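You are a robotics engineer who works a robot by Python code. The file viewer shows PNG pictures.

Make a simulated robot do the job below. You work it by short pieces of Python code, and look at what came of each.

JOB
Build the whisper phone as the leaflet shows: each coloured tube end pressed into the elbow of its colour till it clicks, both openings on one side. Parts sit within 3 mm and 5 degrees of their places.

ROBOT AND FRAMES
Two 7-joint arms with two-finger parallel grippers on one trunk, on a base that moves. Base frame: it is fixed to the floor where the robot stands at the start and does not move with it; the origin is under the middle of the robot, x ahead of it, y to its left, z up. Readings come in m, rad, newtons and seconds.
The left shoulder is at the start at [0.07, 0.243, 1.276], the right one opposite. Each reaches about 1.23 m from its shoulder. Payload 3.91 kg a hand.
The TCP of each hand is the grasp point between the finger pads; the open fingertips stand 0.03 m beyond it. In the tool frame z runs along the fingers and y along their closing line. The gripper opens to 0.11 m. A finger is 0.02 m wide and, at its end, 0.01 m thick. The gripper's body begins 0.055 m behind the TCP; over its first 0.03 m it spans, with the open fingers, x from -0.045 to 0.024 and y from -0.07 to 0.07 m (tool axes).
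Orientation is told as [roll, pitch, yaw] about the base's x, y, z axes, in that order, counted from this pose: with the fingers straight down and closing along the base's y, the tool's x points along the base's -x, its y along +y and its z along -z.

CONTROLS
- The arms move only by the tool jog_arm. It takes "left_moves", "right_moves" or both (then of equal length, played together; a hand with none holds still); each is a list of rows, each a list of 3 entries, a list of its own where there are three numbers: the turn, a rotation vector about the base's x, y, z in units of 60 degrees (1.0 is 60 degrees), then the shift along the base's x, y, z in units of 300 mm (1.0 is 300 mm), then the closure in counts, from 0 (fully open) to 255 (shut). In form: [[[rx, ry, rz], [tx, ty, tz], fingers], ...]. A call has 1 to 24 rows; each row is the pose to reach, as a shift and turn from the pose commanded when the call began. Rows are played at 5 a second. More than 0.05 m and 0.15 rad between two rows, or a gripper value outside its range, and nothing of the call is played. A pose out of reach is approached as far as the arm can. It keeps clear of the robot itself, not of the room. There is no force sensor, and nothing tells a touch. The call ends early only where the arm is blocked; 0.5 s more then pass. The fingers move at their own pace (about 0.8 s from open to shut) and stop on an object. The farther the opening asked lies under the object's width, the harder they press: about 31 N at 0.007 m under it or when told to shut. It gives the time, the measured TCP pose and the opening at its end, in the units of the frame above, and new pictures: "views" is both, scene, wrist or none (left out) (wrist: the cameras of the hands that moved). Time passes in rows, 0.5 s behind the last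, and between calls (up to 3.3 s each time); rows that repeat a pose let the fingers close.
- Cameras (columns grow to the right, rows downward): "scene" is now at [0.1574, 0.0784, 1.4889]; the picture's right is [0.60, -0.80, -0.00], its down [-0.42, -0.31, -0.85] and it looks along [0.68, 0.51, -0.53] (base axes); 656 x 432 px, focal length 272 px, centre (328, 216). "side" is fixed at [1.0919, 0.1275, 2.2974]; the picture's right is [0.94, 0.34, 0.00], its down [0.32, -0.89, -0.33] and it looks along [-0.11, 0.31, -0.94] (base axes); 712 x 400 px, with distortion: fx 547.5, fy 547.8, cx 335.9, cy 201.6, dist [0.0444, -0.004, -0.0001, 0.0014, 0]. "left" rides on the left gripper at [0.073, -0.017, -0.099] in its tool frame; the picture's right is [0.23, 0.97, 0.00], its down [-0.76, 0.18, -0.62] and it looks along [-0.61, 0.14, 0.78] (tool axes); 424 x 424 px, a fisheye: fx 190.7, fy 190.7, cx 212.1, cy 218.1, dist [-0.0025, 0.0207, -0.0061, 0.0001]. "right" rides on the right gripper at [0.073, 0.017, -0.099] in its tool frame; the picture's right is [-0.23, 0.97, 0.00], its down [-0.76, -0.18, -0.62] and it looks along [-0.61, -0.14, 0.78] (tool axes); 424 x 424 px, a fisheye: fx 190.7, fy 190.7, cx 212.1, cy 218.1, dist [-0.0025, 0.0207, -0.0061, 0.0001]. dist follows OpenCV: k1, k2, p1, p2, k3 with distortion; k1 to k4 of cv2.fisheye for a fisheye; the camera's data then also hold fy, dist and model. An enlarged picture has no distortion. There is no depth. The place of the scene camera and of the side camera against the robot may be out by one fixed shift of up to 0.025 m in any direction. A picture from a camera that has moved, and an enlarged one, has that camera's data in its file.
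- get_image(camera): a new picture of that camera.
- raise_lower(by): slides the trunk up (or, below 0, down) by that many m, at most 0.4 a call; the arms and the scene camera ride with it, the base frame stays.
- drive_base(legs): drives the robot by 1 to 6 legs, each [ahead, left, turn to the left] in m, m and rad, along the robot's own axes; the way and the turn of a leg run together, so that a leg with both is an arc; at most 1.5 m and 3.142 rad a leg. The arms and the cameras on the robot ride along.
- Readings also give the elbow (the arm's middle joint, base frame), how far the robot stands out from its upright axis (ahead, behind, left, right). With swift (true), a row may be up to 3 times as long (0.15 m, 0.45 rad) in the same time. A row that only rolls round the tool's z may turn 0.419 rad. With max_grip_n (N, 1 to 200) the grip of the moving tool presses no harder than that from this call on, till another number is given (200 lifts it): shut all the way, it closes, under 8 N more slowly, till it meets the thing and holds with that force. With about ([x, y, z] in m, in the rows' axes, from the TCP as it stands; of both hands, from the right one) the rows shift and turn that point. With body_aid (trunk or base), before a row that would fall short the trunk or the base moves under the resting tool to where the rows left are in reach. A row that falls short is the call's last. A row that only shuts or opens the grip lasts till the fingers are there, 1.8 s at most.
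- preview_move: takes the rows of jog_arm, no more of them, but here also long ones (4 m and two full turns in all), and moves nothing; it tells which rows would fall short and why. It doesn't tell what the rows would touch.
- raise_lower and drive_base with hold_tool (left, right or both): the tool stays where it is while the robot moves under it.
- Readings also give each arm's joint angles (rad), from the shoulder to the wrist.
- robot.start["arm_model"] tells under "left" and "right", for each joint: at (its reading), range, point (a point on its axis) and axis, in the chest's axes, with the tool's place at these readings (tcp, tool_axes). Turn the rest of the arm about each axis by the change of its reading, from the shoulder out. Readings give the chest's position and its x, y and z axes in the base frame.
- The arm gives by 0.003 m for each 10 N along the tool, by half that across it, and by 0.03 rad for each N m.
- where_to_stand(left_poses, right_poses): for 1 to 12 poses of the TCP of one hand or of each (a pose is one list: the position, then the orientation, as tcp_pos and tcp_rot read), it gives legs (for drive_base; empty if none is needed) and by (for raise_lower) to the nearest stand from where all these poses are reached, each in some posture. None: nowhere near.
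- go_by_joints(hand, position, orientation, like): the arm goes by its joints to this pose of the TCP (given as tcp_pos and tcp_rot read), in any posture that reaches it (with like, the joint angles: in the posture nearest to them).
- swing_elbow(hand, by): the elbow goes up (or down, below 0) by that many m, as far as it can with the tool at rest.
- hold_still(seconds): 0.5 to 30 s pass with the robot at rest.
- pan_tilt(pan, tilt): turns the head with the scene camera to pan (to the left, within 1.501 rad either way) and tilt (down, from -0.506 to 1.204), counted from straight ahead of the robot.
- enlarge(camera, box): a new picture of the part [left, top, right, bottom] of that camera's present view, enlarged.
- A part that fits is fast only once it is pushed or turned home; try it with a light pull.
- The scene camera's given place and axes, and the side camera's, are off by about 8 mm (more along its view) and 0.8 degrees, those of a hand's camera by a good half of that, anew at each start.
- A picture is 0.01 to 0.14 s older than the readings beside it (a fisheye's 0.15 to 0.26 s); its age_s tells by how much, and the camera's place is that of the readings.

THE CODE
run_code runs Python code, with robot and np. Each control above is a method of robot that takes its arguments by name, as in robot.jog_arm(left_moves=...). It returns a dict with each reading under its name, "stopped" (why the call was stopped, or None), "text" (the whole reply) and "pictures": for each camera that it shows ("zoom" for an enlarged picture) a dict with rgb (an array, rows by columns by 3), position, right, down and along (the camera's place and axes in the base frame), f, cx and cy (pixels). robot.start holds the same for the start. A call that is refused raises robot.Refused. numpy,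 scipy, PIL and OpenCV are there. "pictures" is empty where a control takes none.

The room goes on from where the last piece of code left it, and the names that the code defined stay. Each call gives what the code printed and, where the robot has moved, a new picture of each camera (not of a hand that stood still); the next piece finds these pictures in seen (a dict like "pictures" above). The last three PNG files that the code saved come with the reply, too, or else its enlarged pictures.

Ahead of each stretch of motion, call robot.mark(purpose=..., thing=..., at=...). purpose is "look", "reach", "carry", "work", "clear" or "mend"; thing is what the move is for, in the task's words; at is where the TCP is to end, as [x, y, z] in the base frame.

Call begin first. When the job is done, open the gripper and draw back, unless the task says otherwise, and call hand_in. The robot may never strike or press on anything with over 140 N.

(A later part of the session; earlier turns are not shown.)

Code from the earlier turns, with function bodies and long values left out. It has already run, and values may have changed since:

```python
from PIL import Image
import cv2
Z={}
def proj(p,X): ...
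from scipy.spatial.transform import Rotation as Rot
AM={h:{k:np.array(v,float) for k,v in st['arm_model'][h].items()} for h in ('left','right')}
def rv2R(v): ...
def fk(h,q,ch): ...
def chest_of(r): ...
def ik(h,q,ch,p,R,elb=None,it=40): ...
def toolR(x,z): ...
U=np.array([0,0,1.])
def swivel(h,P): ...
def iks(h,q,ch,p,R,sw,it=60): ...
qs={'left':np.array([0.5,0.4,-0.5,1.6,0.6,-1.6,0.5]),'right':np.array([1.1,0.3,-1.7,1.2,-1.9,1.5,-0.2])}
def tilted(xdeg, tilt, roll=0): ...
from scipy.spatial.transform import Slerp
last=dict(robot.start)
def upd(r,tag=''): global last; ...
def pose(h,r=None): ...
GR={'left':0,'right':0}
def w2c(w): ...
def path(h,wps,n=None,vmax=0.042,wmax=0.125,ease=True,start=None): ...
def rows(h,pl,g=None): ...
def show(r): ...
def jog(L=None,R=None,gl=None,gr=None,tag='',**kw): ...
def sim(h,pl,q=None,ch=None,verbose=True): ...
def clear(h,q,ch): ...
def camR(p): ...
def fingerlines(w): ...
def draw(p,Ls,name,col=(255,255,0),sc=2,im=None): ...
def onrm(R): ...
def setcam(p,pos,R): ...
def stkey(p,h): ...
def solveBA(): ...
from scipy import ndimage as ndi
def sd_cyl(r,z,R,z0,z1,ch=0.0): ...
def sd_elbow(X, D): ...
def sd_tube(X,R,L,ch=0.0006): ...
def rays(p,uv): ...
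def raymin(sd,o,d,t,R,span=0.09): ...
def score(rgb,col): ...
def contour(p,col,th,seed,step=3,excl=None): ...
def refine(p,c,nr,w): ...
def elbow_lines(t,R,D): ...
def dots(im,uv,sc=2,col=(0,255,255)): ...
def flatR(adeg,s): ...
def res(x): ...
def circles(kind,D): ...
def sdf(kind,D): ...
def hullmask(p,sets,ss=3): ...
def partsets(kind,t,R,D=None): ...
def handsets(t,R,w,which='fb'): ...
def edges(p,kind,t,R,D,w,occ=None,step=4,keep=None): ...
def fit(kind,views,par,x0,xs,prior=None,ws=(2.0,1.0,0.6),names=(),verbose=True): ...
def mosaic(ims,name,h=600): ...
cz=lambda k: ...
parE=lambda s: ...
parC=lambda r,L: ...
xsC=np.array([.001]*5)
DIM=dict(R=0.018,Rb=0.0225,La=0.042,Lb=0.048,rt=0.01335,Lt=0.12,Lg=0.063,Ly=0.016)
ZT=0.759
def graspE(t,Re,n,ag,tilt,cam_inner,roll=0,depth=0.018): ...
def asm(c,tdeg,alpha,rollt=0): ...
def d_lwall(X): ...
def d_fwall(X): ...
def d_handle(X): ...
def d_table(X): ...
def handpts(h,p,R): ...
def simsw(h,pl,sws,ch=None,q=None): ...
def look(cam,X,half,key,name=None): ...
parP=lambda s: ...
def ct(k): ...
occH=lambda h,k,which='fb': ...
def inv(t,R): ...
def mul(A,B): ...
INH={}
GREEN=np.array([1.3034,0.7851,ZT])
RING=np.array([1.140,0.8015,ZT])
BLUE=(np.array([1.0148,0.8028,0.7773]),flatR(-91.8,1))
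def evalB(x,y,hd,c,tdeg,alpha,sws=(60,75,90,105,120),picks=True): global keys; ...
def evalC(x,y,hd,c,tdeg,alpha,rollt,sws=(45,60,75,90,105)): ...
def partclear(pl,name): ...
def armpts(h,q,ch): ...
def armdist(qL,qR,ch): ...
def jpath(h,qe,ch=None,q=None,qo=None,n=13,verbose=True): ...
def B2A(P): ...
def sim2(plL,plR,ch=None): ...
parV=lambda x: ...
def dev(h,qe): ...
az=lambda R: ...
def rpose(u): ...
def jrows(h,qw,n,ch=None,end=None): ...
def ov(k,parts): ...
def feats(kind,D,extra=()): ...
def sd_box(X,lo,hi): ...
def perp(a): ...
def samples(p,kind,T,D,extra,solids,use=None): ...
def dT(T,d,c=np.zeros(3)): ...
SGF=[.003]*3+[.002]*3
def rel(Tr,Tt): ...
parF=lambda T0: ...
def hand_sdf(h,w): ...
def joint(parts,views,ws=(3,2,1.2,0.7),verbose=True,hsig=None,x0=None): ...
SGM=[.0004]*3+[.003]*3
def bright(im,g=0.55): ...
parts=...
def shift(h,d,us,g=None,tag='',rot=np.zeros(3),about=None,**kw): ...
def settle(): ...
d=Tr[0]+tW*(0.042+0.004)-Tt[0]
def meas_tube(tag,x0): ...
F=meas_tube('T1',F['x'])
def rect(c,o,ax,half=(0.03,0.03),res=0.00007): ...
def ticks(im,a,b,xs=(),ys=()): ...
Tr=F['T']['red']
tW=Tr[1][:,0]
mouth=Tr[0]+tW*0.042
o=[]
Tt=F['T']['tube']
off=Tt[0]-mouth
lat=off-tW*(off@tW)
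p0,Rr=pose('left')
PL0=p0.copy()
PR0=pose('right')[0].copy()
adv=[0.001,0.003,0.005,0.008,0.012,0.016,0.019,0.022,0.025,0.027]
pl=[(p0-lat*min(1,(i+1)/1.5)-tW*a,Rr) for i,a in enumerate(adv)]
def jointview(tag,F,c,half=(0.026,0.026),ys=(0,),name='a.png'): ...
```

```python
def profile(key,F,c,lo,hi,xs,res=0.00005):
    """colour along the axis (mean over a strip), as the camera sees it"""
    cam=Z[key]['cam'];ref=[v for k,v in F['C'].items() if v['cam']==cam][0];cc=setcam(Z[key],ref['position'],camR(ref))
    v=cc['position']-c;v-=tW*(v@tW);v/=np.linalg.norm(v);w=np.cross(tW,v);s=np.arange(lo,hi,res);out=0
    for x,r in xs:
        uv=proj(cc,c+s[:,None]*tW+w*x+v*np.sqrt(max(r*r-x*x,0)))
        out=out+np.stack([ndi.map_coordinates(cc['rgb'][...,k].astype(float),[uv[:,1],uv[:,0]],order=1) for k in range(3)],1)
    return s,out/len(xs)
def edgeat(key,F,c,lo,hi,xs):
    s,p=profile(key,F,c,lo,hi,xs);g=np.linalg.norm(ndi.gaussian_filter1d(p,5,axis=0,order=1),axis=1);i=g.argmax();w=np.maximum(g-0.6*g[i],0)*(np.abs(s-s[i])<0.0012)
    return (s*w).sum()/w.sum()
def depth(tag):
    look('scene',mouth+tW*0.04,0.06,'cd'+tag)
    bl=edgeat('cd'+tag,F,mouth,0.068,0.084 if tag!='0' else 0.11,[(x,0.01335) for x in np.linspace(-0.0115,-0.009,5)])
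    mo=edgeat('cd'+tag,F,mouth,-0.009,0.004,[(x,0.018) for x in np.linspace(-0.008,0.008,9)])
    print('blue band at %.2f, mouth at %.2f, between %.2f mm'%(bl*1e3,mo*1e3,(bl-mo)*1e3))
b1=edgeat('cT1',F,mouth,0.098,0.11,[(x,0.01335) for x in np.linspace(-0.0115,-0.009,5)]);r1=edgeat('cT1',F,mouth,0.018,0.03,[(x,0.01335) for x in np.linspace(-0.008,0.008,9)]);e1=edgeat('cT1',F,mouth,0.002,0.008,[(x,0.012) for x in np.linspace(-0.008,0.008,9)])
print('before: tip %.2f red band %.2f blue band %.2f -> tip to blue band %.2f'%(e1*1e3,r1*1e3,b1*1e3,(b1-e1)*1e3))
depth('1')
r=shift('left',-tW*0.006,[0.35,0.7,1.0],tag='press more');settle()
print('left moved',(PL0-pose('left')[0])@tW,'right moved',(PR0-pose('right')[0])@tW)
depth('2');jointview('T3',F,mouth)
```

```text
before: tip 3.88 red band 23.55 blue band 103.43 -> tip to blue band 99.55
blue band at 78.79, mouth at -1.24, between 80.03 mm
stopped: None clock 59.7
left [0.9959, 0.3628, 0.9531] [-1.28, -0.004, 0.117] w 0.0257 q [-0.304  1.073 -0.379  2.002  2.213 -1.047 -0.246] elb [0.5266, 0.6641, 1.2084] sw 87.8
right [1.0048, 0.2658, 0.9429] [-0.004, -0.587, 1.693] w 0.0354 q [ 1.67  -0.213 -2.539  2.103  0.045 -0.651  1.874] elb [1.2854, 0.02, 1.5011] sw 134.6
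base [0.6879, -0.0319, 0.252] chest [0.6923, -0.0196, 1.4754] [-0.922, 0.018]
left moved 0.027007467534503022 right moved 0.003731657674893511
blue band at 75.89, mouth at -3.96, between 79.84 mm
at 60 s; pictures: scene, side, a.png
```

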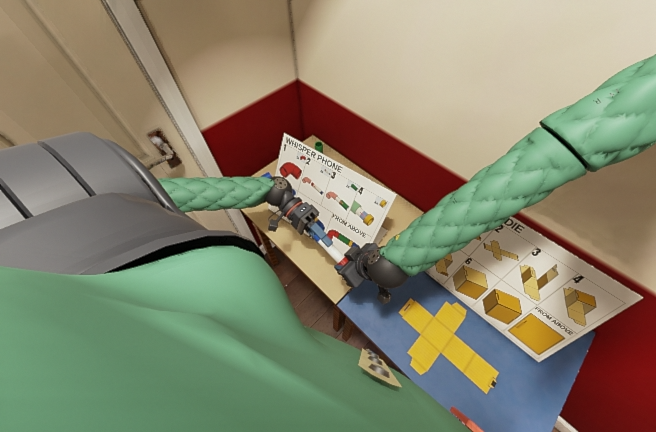

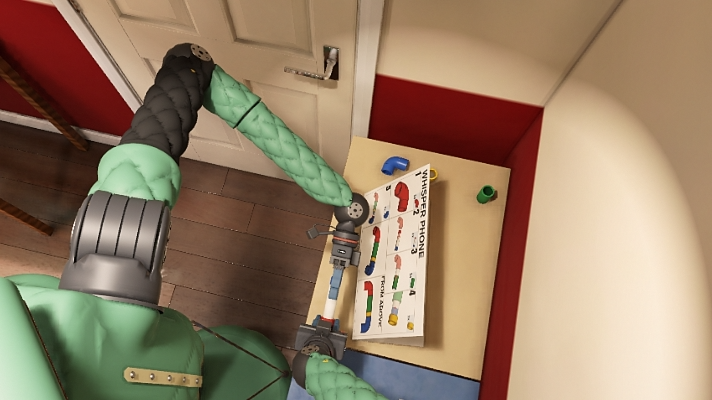

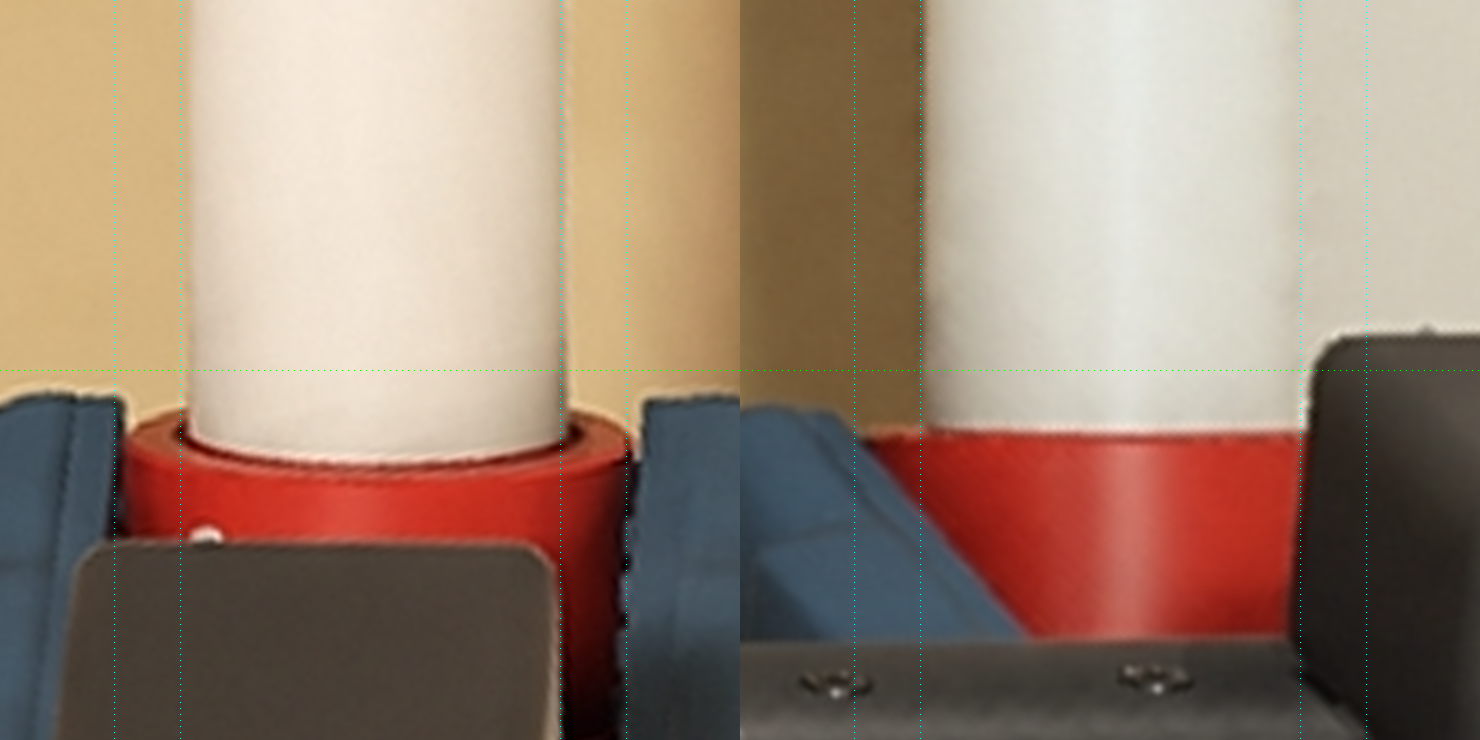

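```python
robot.mark(purpose='work',thing='tube, light pull',at=(pose('left')[0]+tW*0.007).tolist())
r=shift('left',tW*0.0125,[0.3,0.6,0.85,1.0],tag='pull');settle()
print('left moved',(PL0-pose('left')[0])@tW,'right moved',(PR0-pose('right')[0])@tW)
depth('3');jointview('T4',F,mouth)
```

```text
stopped: None clock 61.2
left [0.994, 0.3654, 0.9532] [-1.276, -0.001, 0.121] w 0.0257 q [-0.314  1.082 -0.368  2.004  2.22  -1.045 -0.251] elb [0.5267, 0.6701, 1.2151] sw 88.5
right [1.0039, 0.2698, 0.9431] [-0.004, -0.592, 1.694] w 0.0354 q [ 1.67  -0.218 -2.534  2.1    0.045 -0.648  1.873] elb [1.2861, 0.0203, 1.4966] sw 134.4
base [0.6879, -0.0319, 0.252] chest [0.6922, -0.0195, 1.4754] [-0.922, 0.018]
left moved 0.023959346945676162 right moved -0.0004535657154972305
blue band at 81.14, mouth at 1.16, between 79.98 mm
at 62 s; pictures: scene, right, left, side, a.png
```

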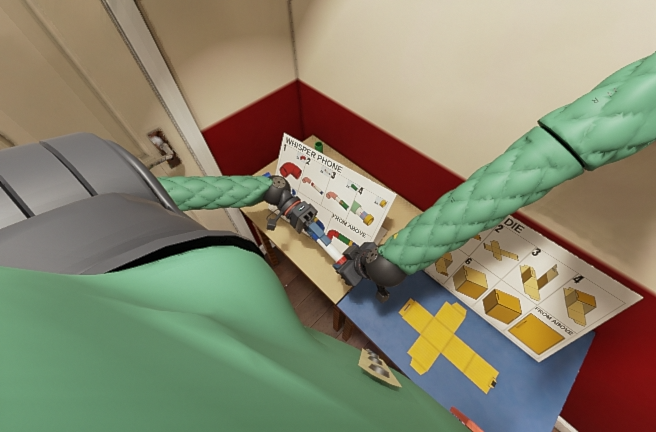

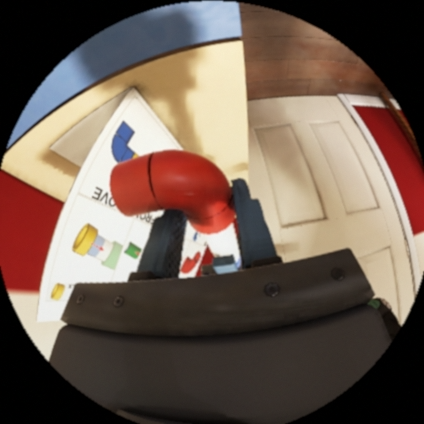

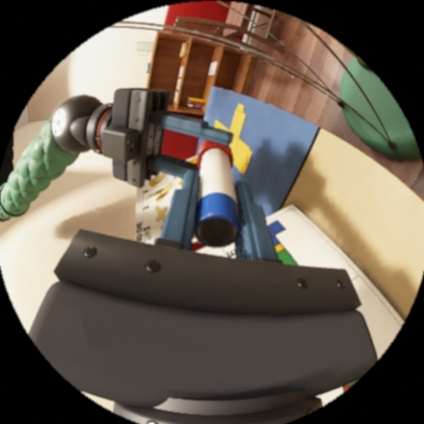

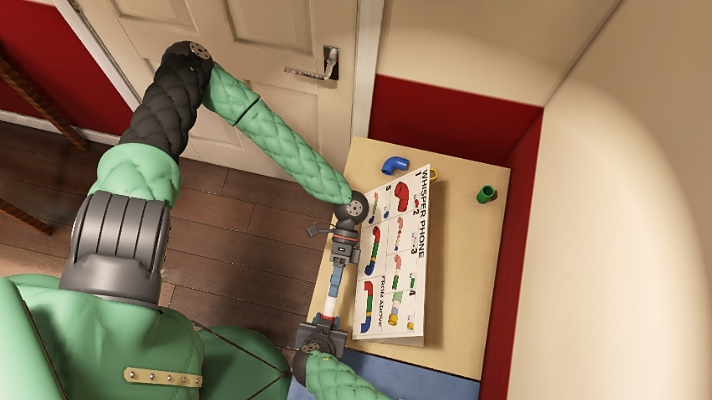

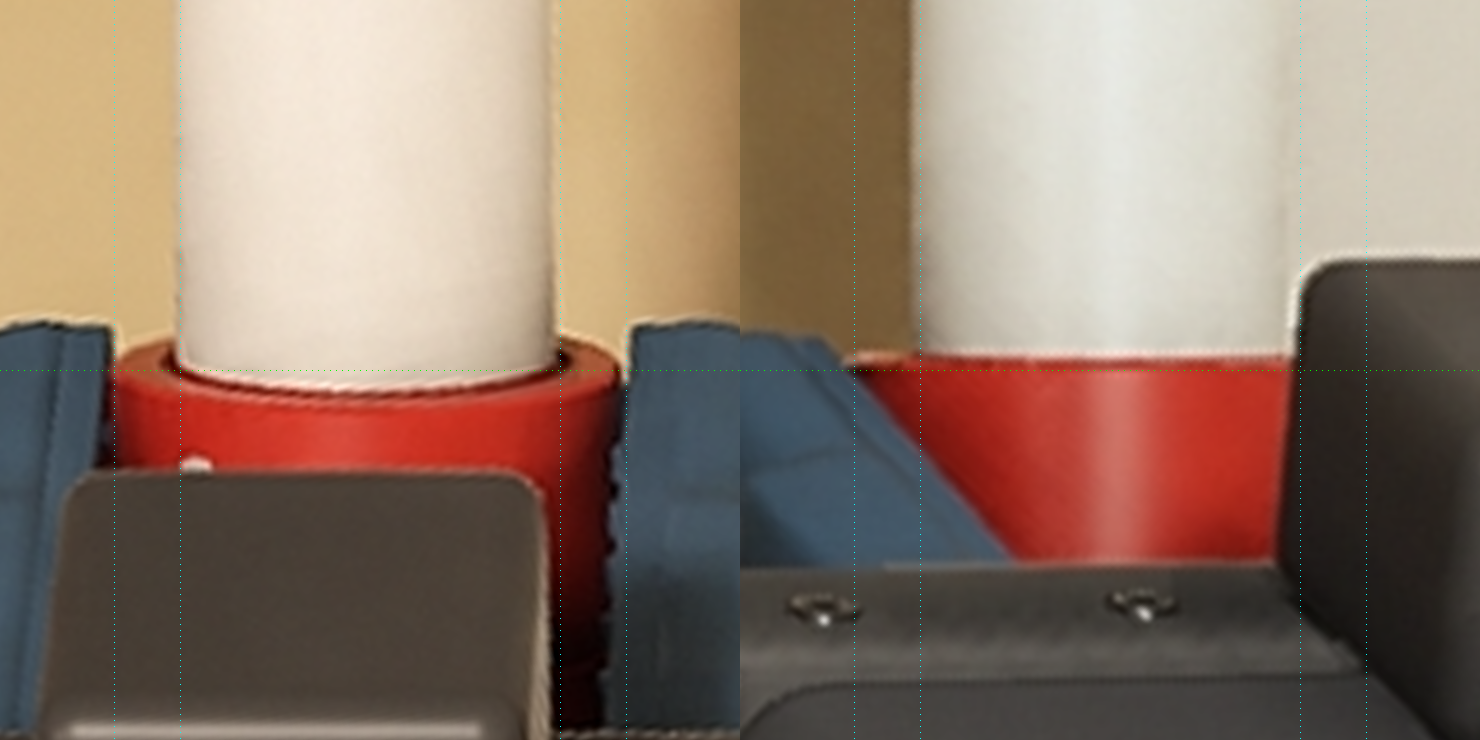

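```python
ch=chest_of(last)
def slerp(Ra,Rb,u): return Slerp([0,1],Rot.from_matrix([Ra,Rb]))(u).as_matrix()
p0,R0_=pose('left');RG=tilted(187,0);gG=GREEN+[0,0,0.066]
def trace(h,pl,q=None,ch=None,every=2):
    q=np.array(last[h+'_joint angles']) if q is None else q;ch=ch or chest_of(last);o='right' if h=='left' else 'left';qo=np.array(last[o+'_joint angles'])
    for i,(p,R) in enumerate(pl):
        q,e=ik(h,q,ch,p,R,it=15)
        if i%every==0 or i==len(pl)-1:
            P=fk(h,q,ch)[2];print(i,p.round(2),q.round(2),'sw',round(swivel(h,P)),'e',round(e,3),{k:v for k,v in clear(h,q,ch).items() if min(v)<0.07},round(armdist(*((q,qo) if h=='left' else (qo,q)),ch),2))
    return q
cands={'low':[(p0+tW*0.065,R0_),((0.975,0.60,1.0),slerp(R0_,RG,0.45)),((1.02,0.78,1.03),slerp(R0_,RG,0.85)),((1.15,0.83,1.03),RG),((1.27,0.795,0.96),RG),(gG+[0,0,0.045],RG),(gG,RG)],
'over':[(p0+tW*0.065,R0_),((1.02,0.53,1.06),slerp(R0_,RG,0.35)),((1.14,0.66,1.11),slerp(R0_,RG,0.8)),((1.25,0.76,1.04),RG),(gG+[-0.008,0,0.10],RG),(gG,RG)]}
for k,w in cands.items():
    pl=path('left',w);print(k,len(pl));trace('left',pl)
```

```text
low 22
0 [0.99 0.39 0.96] [-0.32  1.1  -0.34  1.97  2.26 -1.09 -0.28] sw 90 e 0.0 {} 0.07
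2 [0.98 0.47 0.98] [-0.4   1.24 -0.24  1.95  2.3  -1.09 -0.31] sw 99 e 0.0 {} 0.14
4 [0.98 0.54 0.99] [-0.53  1.44 -0.16  1.94  2.26 -0.98 -0.31] sw 111 e 0.0 {'lwall': (0.055, 0.275)} 0.21
6 [0.98 0.62 1.  ] [-0.61  1.77 -0.24  1.92  2.42 -0.75 -0.45] sw 133 e 0.0 {'lwall': (0.046, 0.21)} 0.28
8 [0.99 0.71 1.02] [-0.6   1.9  -0.28  1.84  2.37 -0.7  -0.41] sw 140 e 0.0 {'lwall': (0.058, 0.134)} 0.33
10 [1.02 0.78 1.03] [-0.71  2.03 -0.24  1.76  2.28 -0.61 -0.32] sw 147 e 0.0 {'leaf': (0.132, 0.066), 'lwall': (0.066, 0.084)} 0.33
12 [1.09 0.82 1.03] [-0.89  2.13 -0.08  1.63  2.27 -0.6  -0.25] sw 150 e 0.0 {'leaf': (0.121, 0.058), 'lwall': (0.066, 0.063)} 0.33
14 [1.17 0.83 1.03] [-1.05  2.26  0.05  1.49  2.3  -0.6  -0.19] sw 153 e 0.0 {} 0.33
16 [1.25 0.8  0.98] [-1.15  2.37  0.15  1.36  2.42 -0.6  -0.2 ] sw 154 e 0.072 {'fwall': (0.058, 0.048)} 0.33
18 [1.29 0.79 0.92] [-1.15  2.49  0.12  1.26  2.65 -0.54 -0.32] sw 159 e 0.199 {'fwall': (-0.016, -0.034)} 0.33
20 [1.3  0.79 0.84] [-1.15  2.55  0.07  1.21  2.85 -0.47 -0.45] sw 163 e 0.309 {'fwall': (-0.049, -0.071)} 0.33
21 [1.3  0.79 0.82] [-1.15  2.56  0.07  1.2   2.86 -0.45 -0.46] sw 163 e 0.332 {'fwall': (-0.053, -0.076)} 0.33
over 21
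0 [0.99 0.39 0.96] [-0.32  1.1  -0.34  1.97  2.26 -1.09 -0.28] sw 90 e 0.0 {} 0.07
2 [0.99 0.46 0.99] [-0.38  1.24 -0.25  1.97  2.3  -1.09 -0.29] sw 98 e 0.0 {} 0.13
4 [1.01 0.51 1.04] [-0.43  1.46 -0.16  2.02  2.26 -0.99 -0.19] sw 106 e 0.0 {'lwall': (0.053, 0.307)} 0.19
6 [1.04 0.56 1.08] [-0.35  1.52 -0.13  2.01  2.06 -1.04 -0.  ] sw 105 e 0.0 {'lwall': (0.047, 0.268)} 0.24
8 [1.1  0.62 1.1 ] [ 0.01  1.35 -0.24  1.94  1.72 -1.33  0.2 ] sw 88 e 0.0 {'leaf': (0.139, 0.042), 'lwall': (0.059, 0.232)} 0.31
10 [1.15 0.67 1.11] [ 0.28  1.23 -0.37  1.83  1.45 -1.53  0.23] sw 78 e 0.0 {'leaf': (0.151, 0.045)} 0.33
12 [1.21 0.73 1.08] [ 0.45  1.1  -0.47  1.64  1.25 -1.61  0.14] sw 72 e 0.0 {} 0.33
14 [1.26 0.76 1.03] [ 0.55  1.   -0.55  1.46  1.09 -1.59  0.06] sw 69 e 0.0 {} 0.33
16 [1.29 0.78 0.95] [ 0.59  0.89 -0.6   1.26  1.02 -1.5  -0.03] sw 66 e 0.0 {'fwall': (0.039, 0.04)} 0.33
18 [1.3  0.79 0.87] [ 0.59  0.81 -0.63  1.1   0.97 -1.4  -0.09] sw 66 e 0.0 {'leaf': (0.029, 0.098), 'fwall': (0.027, 0.028)} 0.31
20 [1.3  0.79 0.82] [ 0.6   0.76 -0.65  1.    0.95 -1.33 -0.14] sw 65 e 0.0 {'leaf': (-0.005, 0.121), 'fwall': (0.025, 0.026), 'table': (0.136, 0.036)} 0.3
at 62 s; pictures: none, as the robot has not moved
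```

```python
qs_,_=ik('left',np.array(last['left_joint angles']),ch,p0+tW*0.07,R0_)
for name,ex_ in (('a',(p0+tW*0.07,R0_)),('b',(p0+tW*0.10+[-0.01,0,0.05],slerp(R0_,RG,0.15)))):
  q1_=np.array(last['left_joint angles'])
  for P_ in path('left',[(p0+tW*0.06,R0_),ex_]): q1_,_=ik('left',q1_,ch,*P_)
  for pre,sw in (((1.27,0.785,1.0),105),((1.285,0.785,0.92),110)):
    qe,e=iks('left',qs['left'],ch,np.array(pre),RG,sw);print(name,q1_.round(2),pre,qe.round(2),round(e,4))
    print(jpath('left',qe,q=q1_,verbose=(name=='b' and sw==105)))
    qg=sim('left',path('left',[(gG+[0,0,0.05],RG),(gG,RG)],start=(np.array(pre),RG)),q=qe)
```

```text
a [-0.36  1.15 -0.28  1.93  2.34 -1.14 -0.33] (1.27, 0.785, 1.0) [ 1.29  1.13 -1.73  1.36  1.53 -1.15  0.12] 0.0001
{'other': 0.11, 'leaf': -0.041, 'lwall': 0.061, 'fwall': 0.058, 'handle': 0.159, 'table': 0.085, 'leaf2': 0.321}
sim left 6 rows q [ 1.09  0.89 -1.74  1.    1.61 -0.96 -0.02] err 0.0 elb [0.904 0.692 1.301] sw 110.8 {'leaf': (0.056, 0.083), 'lwall': (0.067, 0.125), 'fwall': (0.025, 0.026), 'handle': (0.246, 0.389), 'table': (0.136, 0.036), 'leaf2': (0.556, 0.548)}
a [-0.36  1.15 -0.28  1.93  2.34 -1.14 -0.33] (1.285, 0.785, 0.92) [ 1.24  1.03 -1.8   1.22  1.58 -1.03  0.08] 0.0001
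{'other': 0.105, 'leaf': -0.043, 'lwall': 0.083, 'fwall': 0.043, 'handle': 0.149, 'table': 0.026, 'leaf2': 0.307}
sim left 4 rows q [ 1.12  0.89 -1.79  1.    1.64 -0.94 -0.02] err 0.0 elb [0.908 0.692 1.308] sw 112.9 {'leaf': (0.059, 0.088), 'lwall': (0.093, 0.127), 'fwall': (0.025, 0.026), 'handle': (0.253, 0.403), 'table': (0.136, 0.036), 'leaf2': (0.556, 0.548)}
b [-0.58  1.41 -0.1   2.07  2.37 -0.97 -0.31] (1.27, 0.785, 1.0) [ 1.29  1.13 -1.73  1.36  1.53 -1.15  0.12] 0.0001
0.0 [0.97 0.46 1.03] z [ 0.11 -0.88 -0.47] elb [0.54 0.74 1.38] other 0.146 {'lwall': (0.06, 0.34)}
0.08 [0.99 0.48 1.01] z [ 0.11 -0.85 -0.52] elb [0.55 0.73 1.36] other 0.158 {'lwall': (0.062, 0.325)}
0.17 [1.   0.5  0.99] z [ 0.11 -0.82 -0.57] elb [0.56 0.73 1.35] other 0.172 {'lwall': (0.064, 0.312)}
0.25 [1.02 0.52 0.97] z [ 0.1  -0.78 -0.62] elb [0.57 0.73 1.33] other 0.179 {'leaf': (0.076, 0.055), 'lwall': (0.066, 0.301)}
0.33 [1.05 0.54 0.95] z [ 0.09 -0.74 -0.67] elb [0.6  0.73 1.32] other 0.189 {'leaf': (0.047, 0.024), 'lwall': (0.068, 0.29)}
0.42 [1.07 0.56 0.93] z [ 0.07 -0.69 -0.72] elb [0.62 0.74 1.31] other 0.205 {'leaf': (0.018, 0.001), 'lwall': (0.069, 0.276)}
0.5 [1.1  0.58 0.92] z [ 0.05 -0.63 -0.77] elb [0.65 0.74 1.31] other 0.228 {'leaf': (-0.011, 0.001), 'lwall': (0.07, 0.262)}
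0.58 [1.12 0.6  0.92] z [ 0.03 -0.56 -0.83] elb [0.68 0.74 1.31] other 0.258 {'leaf': (-0.04, 0.001), 'lwall': (0.072, 0.246)}
0.67 [1.15 0.63 0.92] z [ 0.02 -0.48 -0.88] elb [0.71 0.74 1.31] other 0.293 {'leaf': (-0.017, 0.001), 'lwall': (0.073, 0.228)}
0.75 [1.18 0.66 0.92] z [ 0.01 -0.38 -0.93] elb [0.74 0.74 1.33] other 0.326 {'leaf': (0.018, 0.001), 'lwall': (0.074, 0.207)}
0.83 [1.21 0.69 0.94] z [ 0.   -0.27 -0.96] elb [0.77 0.75 1.34] other 0.326 {'leaf': (0.056, 0.001), 'lwall': (0.074, 0.183)}
0.92 [1.24 0.74 0.96] z [-0.   -0.14 -0.99] elb [0.79 0.75 1.37] other 0.326 {'leaf': (0.098, 0.041), 'lwall': (0.066, 0.155)}
1.0 [1.27 0.78 1.  ] z [ 0. -0. -1.] elb [0.82 0.75 1.4 ] other 0.326 {'lwall': (0.061, 0.124), 'fwall': (0.058, 0.059)}
{'other': 0.146, 'leaf': -0.04, 'lwall': 0.06, 'fwall': 0.058, 'handle': 0.167, 'table': 0.105, 'leaf2': 0.394}
sim left 6 rows q [ 1.09  0.89 -1.74  1.    1.61 -0.96 -0.02] err 0.0 elb [0.904 0.692 1.301] sw 110.8 {'leaf': (0.056, 0.083), 'lwall': (0.067, 0.125), 'fwall': (0.025, 0.026), 'handle': (0.246, 0.389), 'table': (0.136, 0.036), 'leaf2': (0.556, 0.548)}
b [-0.58  1.41 -0.1   2.07  2.37 -0.97 -0.31] (1.285, 0.785, 0.92) [ 1.24  1.03 -1.8   1.22  1.58 -1.03  0.08] 0.0001
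{'other': 0.146, 'leaf': -0.046, 'lwall': 0.06, 'fwall': 0.043, 'handle': 0.144, 'table': 0.038, 'leaf2': 0.385}
sim left 4 rows q [ 1.12  0.89 -1.79  1.    1.64 -0.94 -0.02] err 0.0 elb [0.908 0.692 1.308] sw 112.9 {'leaf': (0.059, 0.088), 'lwall': (0.093, 0.127), 'fwall': (0.025, 0.026), 'handle': (0.253, 0.403), 'table': (0.136, 0.036), 'leaf2': (0.556, 0.548)}
at 62 s; pictures: none, as the robot has not moved
```

```python
Tr=F['T']['red'];tW=Tr[1][:,0];bW=Tr[1][:,1];nW=-Tr[1][:,2];RI=toolR(-bW,-tW);cR=Tr[0].copy()
def run(name,q,start,wps,part=None,det=False):
    pl=path('left',wps,start=start);w={};em=0;q=np.array(q);dm=9;qo=np.array(last['right_joint angles']);sws=[];lim=9
    for p,R in pl:
        q,e=ik('left',q,ch,p,R,it=15);em=max(em,e);dm=min(dm,armdist(q,qo,ch));sws.append(round(swivel('left',fk('left',q,ch)[2])))
        lim=min(lim,(q-AM['left']['range'][:,0]).min(),(AM['left']['range'][:,1]-q).min())
        for k,v in clear('left',q,ch).items(): w[k]=tuple(np.minimum(w.get(k,(9,9)),v).round(3).tolist())
    print(name,len(pl),q.round(2),'e',round(em,3),'lim',round(lim,2),'sw',sws[::3],sws[-1],{k:v for k,v in w.items() if min(v)<0.07},'other',round(dm,3),partclear(pl,part) if part else '')
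    return q,pl[-1],pl
INH['green']=(np.array([0,0,0.066]),np.diag([1.,-1,-1]));INH['ring']=(np.array([0,0,0.034]),np.diag([1.,-1,-1]))
q=np.array(last['left_joint angles']);P_=pose('left')
preG=np.array([1.283,0.783,0.95])
q,P_,plG=run('to green',q,P_,[(p0+tW*0.065,R0_),((1.02,0.53,1.06),slerp(R0_,RG,0.35)),((1.14,0.66,1.12),slerp(R0_,RG,0.8)),((1.25,0.76,1.05),RG),(preG,RG)])
z0=fk('left',q,ch)[2][3][2];q,e=iks('left',q,ch,*P_,110);print('swing by',fk('left',q,ch)[2][3][2]-z0)
q,P_,_=run('down',q,P_,[(gG+[0,0,0.05],RG),(gG,RG)]);qG=q.copy()
pre=cR+tW*(0.142+0.066+0.015)
for nm,wp in dict(over=[(gG+[-0.005,0,0.06],RG),((1.26,0.77,1.07),RG),((1.15,0.68,1.14),slerp(RG,RI,0.25)),((1.03,0.57,1.08),slerp(RG,RI,0.7)),(pre+tW*0.03,RI),(pre,RI)]).items():
    q,P_,_=run('green back '+nm,qG,(gG,RG),wp,'green')
q,P_,_=run('slide',q,P_,[(cR+tW*(0.042+0.066),RI)]);qS=q.copy();PS=P_
gY=RING+[0,0,0.034]
for xd in (187,):
    RY=tilted(xd,0)
    q,P_,_=run('to ring',qS,PS,[(cR+tW*0.185,RI),((1.0,0.56,1.05),slerp(RI,RY,0.4)),((1.06,0.72,1.09),slerp(RI,RY,0.85)),((1.135,0.815,1.04),RY),(gY+[0,0.012,0.09],RY),(gY,RY)])
    q,P_,_=run('ring back',q,P_,[(gY+[0,0.012,0.09],RY),((1.135,0.815,1.04),RY),((1.06,0.72,1.09),slerp(RI,RY,0.85)),((1.0,0.56,1.05),slerp(RI,RY,0.4)),(cR+tW*0.215,RI),(cR+tW*0.19,RI)],'ring')
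q,P_,_=run('slide',q,P_,[(cR+tW*(0.042+0.063+0.034),RI)])
gB,RB=graspE(*BLUE,U,0.031,17,True,depth=0.02);INH['blue']=mul(inv(gB,RB),BLUE)
q,P_,_=run('to blue',q,P_,[(cR+tW*0.185,RI),((0.96,0.60,1.0),slerp(RI,RB,0.45)),((0.98,0.76,0.94),RB),(gB+[0,0.005,0.06],RB),(gB,RB)])
bl=(cR+tW*0.184,np.stack([-tW,bW,np.cross(-tW,bW)],1));pb,Rb_=mul(bl,inv(*INH['blue']))
q,P_,_=run('blue back',q,P_,[(gB+[-0.005,0.005,0.05],RB),((0.96,0.72,0.93),slerp(RB,Rb_,0.3)),(pb+tW*0.06,Rb_),(pb,Rb_),(pb-tW*0.02,Rb_)],'blue')
```

```text
to green 18 [ 0.57  0.9  -0.6   1.28  1.02 -1.49 -0.03] e 0.0 lim 0.38 sw [90, 102, 105, 82, 71, 68] 67 {'leaf': (0.087, 0.047), 'lwall': (0.046, 0.127), 'fwall': (0.045, 0.046)} other 0.072 
swing by 0.18941183027305897
down 5 [ 1.14  0.89 -1.83  1.    1.66 -0.93 -0.02] e 0.0 lim 0.73 sw [111, 114] 114 {'leaf': (0.061, 0.083), 'fwall': (0.025, 0.026), 'table': (0.136, 0.036)} other 0.326 
green back over 20 [ 1.08  1.42 -2.    1.91  2.86 -0.97 -0.79] e 0.003 lim 0.0 sw [114, 109, 104, 100, 104, 114, 126] 125 {'leaf': (0.075, 0.057), 'lwall': (0.043, 0.127), 'fwall': (0.026, 0.027), 'table': (0.158, 0.058)} other 0.147 {'leaf': 0.044, 'fwall': 0.055, 'table': 0.022}
slide 4 [ 0.92  1.3  -1.9   1.99  2.86 -0.75 -0.79] e 0.004 lim 0.0 sw [125, 121] 121 {'lwall': (0.049, 0.351)} other 0.036 
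to ring 22 [ 1.02  1.13 -1.8   1.27  1.54 -0.81  0.05] e 0.0 lim 0.0 sw [122, 121, 113, 106, 104, 108, 115, 120] 120 {'leaf': (0.035, 0.028), 'lwall': (0.043, 0.079), 'table': (0.104, 0.004)} other 0.059 
ring back 21 [ 1.01  1.39 -1.94  1.93  2.86 -0.91 -0.79] e 0.001 lim 0.0 sw [119, 112, 106, 104, 109, 115, 124] 124 {'leaf': (0.04, 0.033), 'lwall': (0.043, 0.078), 'table': (0.125, 0.025)} other 0.115 {'leaf': 0.04, 'lwall': 0.119, 'table': 0.021}
slide 3 [ 0.95  1.34 -1.91  1.97  2.86 -0.81 -0.79] e 0.001 lim 0.0 sw [124] 123 {'lwall': (0.051, 0.377)} other 0.067 
to blue 20 [ 0.94  1.29 -1.81  1.38  1.96 -0.8   1.1 ] e 0.0 lim 0.0 sw [123, 125, 123, 121, 120, 120, 126] 127 {'leaf': (0.076, 0.01), 'lwall': (0.042, 0.084), 'table': (0.103, 0.006)} other 0.089 
blue back 14 [ 1.03  1.26 -1.81  2.38  0.88 -1.2   2.7 ] e 0.0 lim 0.13 sw [126, 121, 116, 110, 104] 103 {'leaf': (0.081, 0.02), 'lwall': (0.043, 0.085), 'table': (0.126, 0.029)} other 0.035 {'leaf': 0.044, 'lwall': 0.116, 'table': 0.024}
at 62 s; pictures: none, as the robot has not moved
```

```python
p0,R0_=pose('left')
pl=path('left',[(p0+tW*0.065,R0_),((1.02,0.53,1.065),slerp(R0_,RG,0.35)),((1.14,0.66,1.125),slerp(R0_,RG,0.8)),((1.25,0.76,1.055),RG),(preG,RG)])
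pl=[(p0,R0_)]+pl
sim('left',pl)
pv=robot.preview_move(left_moves=rows('left',pl,w2c(0.058)))['text'];print(pv);assert 'every' in pv
robot.mark(purpose='reach',thing='green sleeve',at=gG.tolist())
r=jog(L=pl,gl=w2c(0.058),tag='to green')
print(clear('left',np.array(last['left_joint angles']),chest_of(last)))
```

```text
sim left 19 rows q [ 0.57  0.9  -0.6   1.28  1.02 -1.49 -0.03] err 0.0 elb [0.797 0.678 1.197] sw 66.9 {'leaf': (0.087, 0.051), 'lwall': (0.045, 0.127), 'fwall': (0.045, 0.046), 'handle': (0.157, 0.289), 'table': (0.186, 0.142), 'leaf2': (0.403, 0.324)}
every row is in reach
stopped: None clock 67.9
left [1.2829, 0.7868, 0.9507] [-0.006, -0.001, 0.125] w 0.0579 q [ 0.518  0.885 -0.494  1.316  0.972 -1.538 -0.035] elb [0.7862, 0.6698, 1.1856] sw 63.2
right [1.004, 0.269, 0.9436] [-0.006, -0.592, 1.692] w 0.0354 q [ 1.669 -0.218 -2.534  2.103  0.045 -0.66   1.873] elb [1.2861, 0.0203, 1.4966] sw 134.2
base [0.6879, -0.0319, 0.252] chest [0.6964, -0.019, 1.4774] [-0.922, 0.018]
{'leaf': (0.088, 0.073), 'lwall': (0.136, 0.129), 'fwall': (0.051, 0.051), 'handle': (0.152, 0.388), 'table': (0.271, 0.171), 'leaf2': (0.565, 0.547)}
at 68 s; pictures: scene, left, side
```

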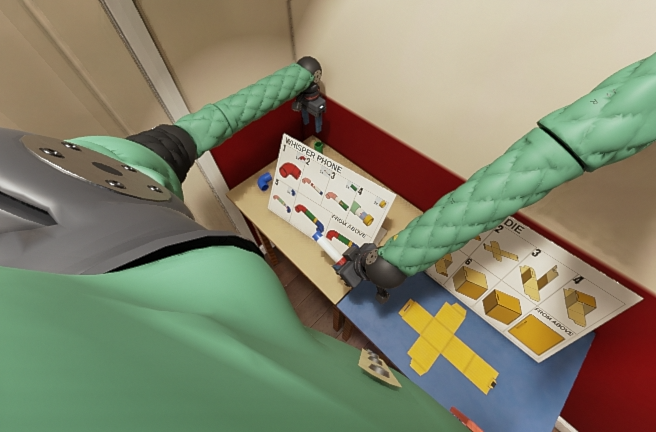

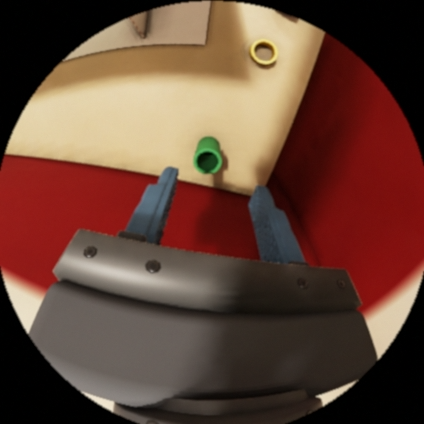

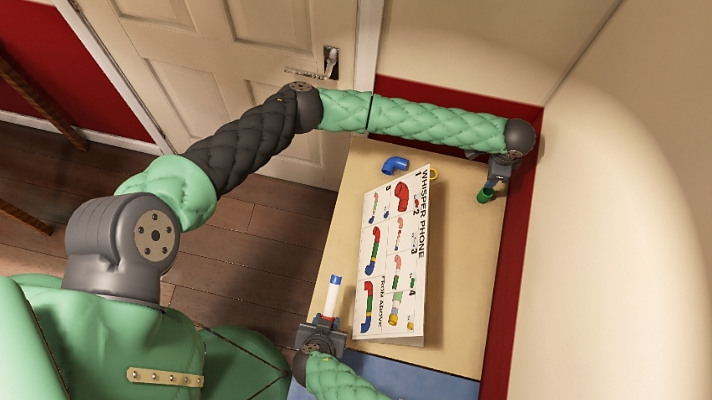

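```python
ch=chest_of(last);qn=np.array(last['left_joint angles']);T0=fk('left',qn,ch)
q,e=iks('left',qn,ch,T0[0],onrm(T0[1]),104);by=float(fk('left',q,ch)[2][3][2]-T0[2][3][2]);print(by)
r=upd(robot.swing_elbow(hand='left',by=round(by,3)),'swing');show(r);settle()
look('left',GREEN+[0,0,0.035],0.045,'lg1');look('left',RING+[0,0,0.008],0.03,'ly1')
xg,im=fit('green',[dict(p=ct('lg1'),occ=occH('left','lg1'))],parV,GREEN,xsC[:3],ws=(4,2,1,.6))
xg2,im=fit('green',[dict(p=ct('lg1'),occ=occH('left','lg1'))],parC('R','Lg'),[*xg,0.018,0.063],xsC,lambda x:[(x[2]-ZT)/1e-5],ws=(2,1,.6))
xy,im2=fit('ring',[dict(p=ct('ly1'))],parV,RING,xsC[:3],ws=(4,2,1,.6))
xy2,im2=fit('ring',[dict(p=ct('ly1'))],parC('R','Ly'),[*xy,0.018,0.016],xsC,lambda x:[(x[2]-ZT)/1e-5],ws=(2,1,.6))
mosaic(im+im2,'a.png')
pl=path('left',[(gG+[0,0,0.05],RG),(gG,RG)]);sim('left',pl)
```

```text
0.18489852708189747
stopped: None clock 70.3
left [1.2824, 0.7857, 0.9489] [-0.001, 0.002, 0.121] w 0.0579 q [ 1.192  1.096 -1.653  1.319  1.494 -1.117  0.115] elb [0.8239, 0.7371, 1.3693] sw 104.2
right [1.0045, 0.2692, 0.9435] [-0.006, -0.592, 1.692] w 0.0354 q [ 1.67  -0.216 -2.534  2.107  0.045 -0.66   1.874] elb [1.2853, 0.0181, 1.5004] sw 134.1
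base [0.6879, -0.0319, 0.252] chest [0.696, -0.0171, 1.4759] [-0.922, 0.018]
green [1.3054 0.7836 0.7563] med mm [0.052] [142]
green [1.3047 0.7834 0.759  0.0179 0.0619] med mm [0.052] [142]
ring [1.1329 0.805  0.7359] med mm [0.398] [39]
ring [1.1324 0.8035 0.7471 0.0218 0.0001] med mm [0.014] [43]
sim left 5 rows q [ 1.05  0.9  -1.66  1.01  1.55 -0.98 -0.  ] err 0.0 elb [0.897 0.696 1.293] sw 107.7 {'leaf': (0.053, 0.083), 'lwall': (0.079, 0.126), 'fwall': (0.025, 0.026), 'handle': (0.236, 0.397), 'table': (0.136, 0.036), 'leaf2': (0.556, 0.548)}
at 71 s; pictures: scene, side, a.png
```

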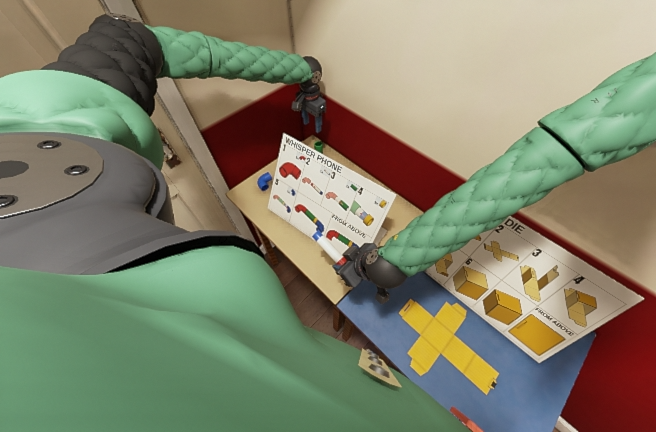

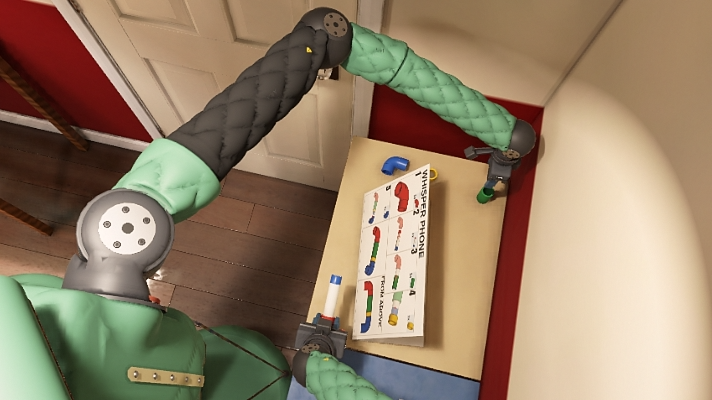

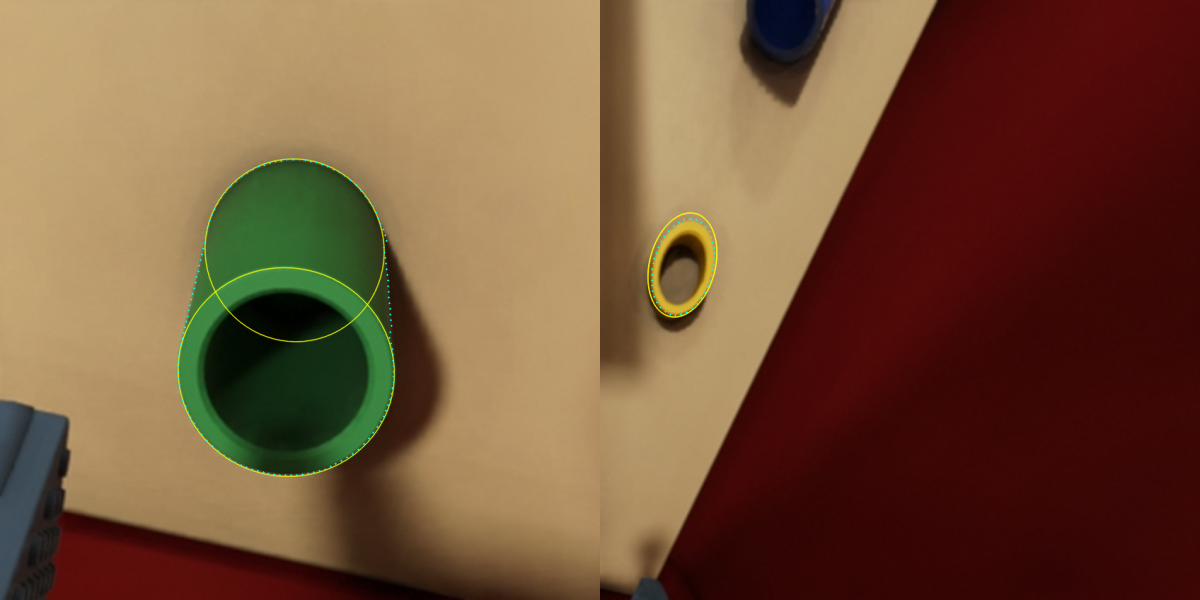

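```python
DIM['Lg']=0.0625
GREEN=np.array([1.3047,0.7834,0.7585]);gG=GREEN+[0,0,0.064]
pl=path('left',[(gG+[-0.002,0,0.055],RG),(gG,RG)],vmax=0.03);pl+=[pl[-1]]*2
sim('left',pl)
r=jog(L=pl,gl=[GR['left']]*(len(pl)-1)+[255],tag='grasp green');settle()
print(clear('left',np.array(last['left_joint angles']),chest_of(last)))
look('left',GREEN+[0,0,0.04],0.045,'lg2')
xg,im=fit('green',[dict(p=ct('lg2'),occ=occH('left','lg2'))],parV,GREEN,xsC[:3],ws=(3,1.5,.6))
t,R=pose('left');draw(ct('lg2'),[t+L@R.T for L in fingerlines(last['left_width']+0.002)],'a.png',col=(0,255,0),im=im[0])
INH['green']=mul(inv(t,R),(xg,np.eye(3)));print(INH['green'])
```

```text
sim left 8 rows q [ 1.05  0.9  -1.66  1.01  1.55 -0.98 -0.  ] err 0.0 elb [0.898 0.694 1.291] sw 107.7 {'leaf': (0.051, 0.081), 'lwall': (0.077, 0.126), 'fwall': (0.024, 0.025), 'handle': (0.236, 0.396), 'table': (0.133, 0.034), 'leaf2': (0.554, 0.546)}
stopped: None clock 74.4
left [1.3051, 0.784, 0.8251] [-0.003, -0.002, 0.119] w 0.0346 q [ 1.068  0.925 -1.672  1.056  1.543 -0.974  0.019] elb [0.8859, 0.6965, 1.302] sw 108.1
right [1.0043, 0.2693, 0.9434] [-0.006, -0.592, 1.692] w 0.0354 q [ 1.669 -0.218 -2.534  2.105  0.045 -0.66   1.873] elb [1.2879, 0.0207, 1.4992] sw 134.1
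base [0.6879, -0.0319, 0.252] chest [0.6964, -0.0182, 1.4782] [-0.922, 0.018]
{'leaf': (0.059, 0.113), 'lwall': (0.115, 0.133), 'fwall': (0.029, 0.029), 'handle': (0.24, 0.413), 'table': (0.147, 0.046), 'leaf2': (0.552, 0.542)}
green [1.3059 0.7842 0.7599] med mm [0.044] [94]
(array([-0.0009,  0.0003,  0.0651]), array([[-0.9929, -0.1187, -0.002 ],
       [-0.1187,  0.9929, -0.003 ],
       [ 0.0023, -0.0027, -1.    ]]))
at 75 s; pictures: scene, left, side, a.png
```

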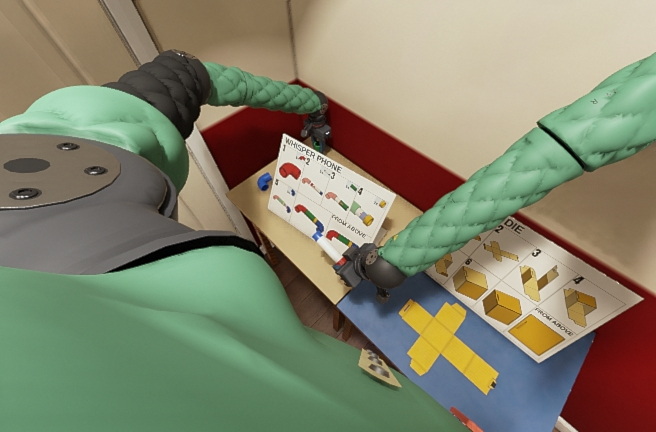

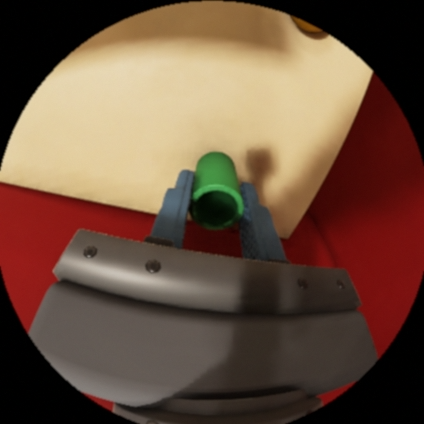

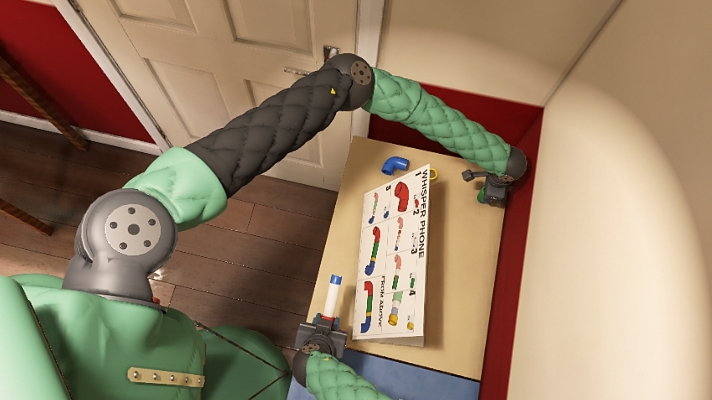

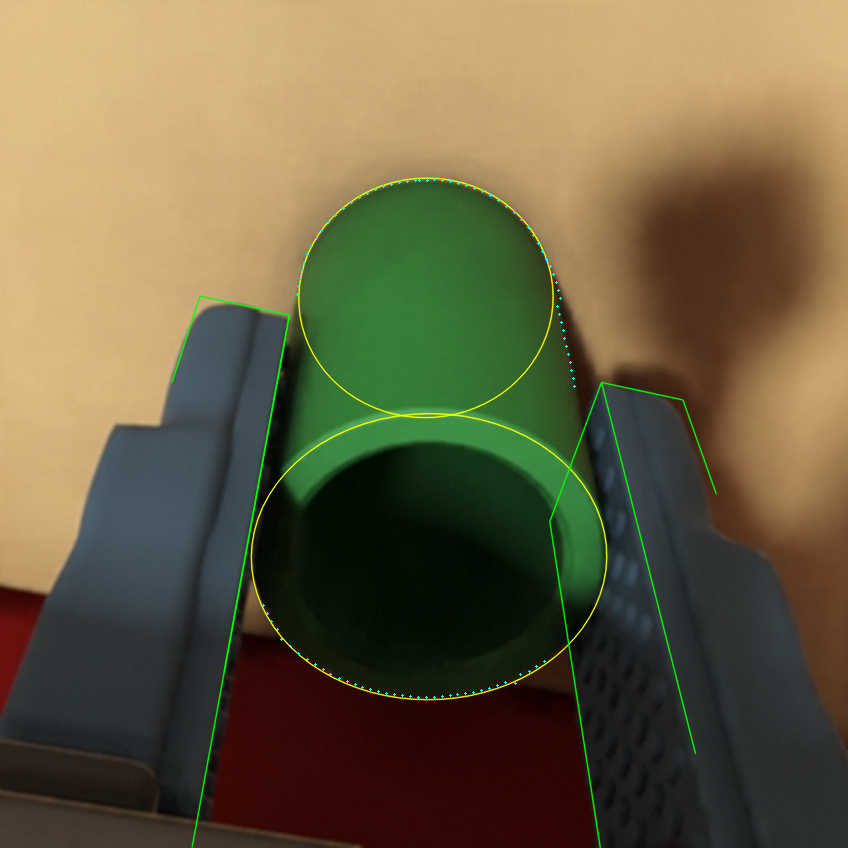

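```python
ch=chest_of(last);qG=np.array(last['left_joint angles']);pG,RGm=pose('left')
pre=cR+tW*(0.142+0.065+0.012)
C_={'a':[(pG+[-0.005,0,0.06],RGm),((1.26,0.77,1.07),RG),((1.15,0.68,1.14),slerp(RG,RI,0.25)),((1.03,0.57,1.08),slerp(RG,RI,0.7)),(pre+tW*0.025,RI),(pre,RI)],
'b':[(pG+[-0.005,0,0.06],RGm),((1.26,0.76,1.07),RG),((1.16,0.64,1.14),RG),((1.04,0.53,1.10),slerp(RG,RI,0.25)),((0.99,0.51,1.02),slerp(RG,RI,0.6)),(pre+tW*0.02,RI),(pre,RI)],
'c':[(pG+[-0.005,0,0.06],RGm),((1.26,0.76,1.08),slerp(RG,RI,0.2)),((1.17,0.62,1.14),slerp(RG,RI,0.7)),((1.05,0.52,1.10),RI),(pre+tW*0.02,RI),(pre,RI)],
'd':[(pG+[-0.005,0,0.06],RGm),((1.24,0.81,1.0),RG),((1.13,0.83,1.04),RG),((1.0,0.76,1.02),RG),((0.96,0.6,0.99),slerp(RG,RI,0.5)),(pre+tW*0.02,RI),(pre,RI)]}
PL={}
for k,w in C_.items():
    q,_,PL[k]=run(k,qG,(pG,RGm),w,'green')
    if len(PL[k])<24: print('    ',robot.preview_move(left_moves=rows('left',PL[k]+[(pre-tW*0.11,RI)]))['text'][:170])
```

```text
a 20 [ 0.95  1.43 -1.86  1.91  2.84 -0.97 -0.78] e 0.0 lim 0.02 sw [108, 104, 100, 98, 104, 114, 125] 124 {'leaf': (0.069, 0.057), 'lwall': (0.043, 0.128), 'fwall': (0.025, 0.026), 'table': (0.158, 0.058)} other 0.144 {'leaf': 0.044, 'fwall': 0.053, 'table': 0.023}
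     every row is in reach
b 24 [ 0.99  1.43 -1.91  1.91  2.85 -0.96 -0.78] e 0.0 lim 0.01 sw [108, 104, 100, 97, 100, 107, 117, 124] 125 {'leaf': (0.069, 0.074), 'lwall': (0.043, 0.128), 'fwall': (0.025, 0.026), 'table': (0.159, 0.058)} other 0.144 {'leaf': 0.043, 'fwall': 0.053, 'table': 0.024}
c 21 [ 0.78  1.43 -1.68  1.91  2.81 -0.97 -0.75] e 0.0 lim 0.05 sw [108, 103, 99, 98, 102, 112, 122] 123 {'leaf': (0.069, 0.054), 'lwall': (0.044, 0.121), 'fwall': (0.025, 0.026), 'table': (0.158, 0.058)} other 0.144 {'leaf': 0.059, 'fwall': 0.053, 'table': 0.023}
     every row is in reach
d 24 [ 1.    1.43 -1.92  1.91  2.86 -0.96 -0.79] e 0.0 lim 0.01 sw [108, 105, 105, 109, 113, 118, 121, 125] 125 {'leaf': (0.069, 0.058), 'lwall': (0.043, 0.065), 'fwall': (0.025, 0.025), 'table': (0.159, 0.058)} other 0.144 {'leaf': 0.064, 'lwall': 0.104, 'fwall': 0.052, 'table': 0.024}
at 75 s; pictures: scene, side
```

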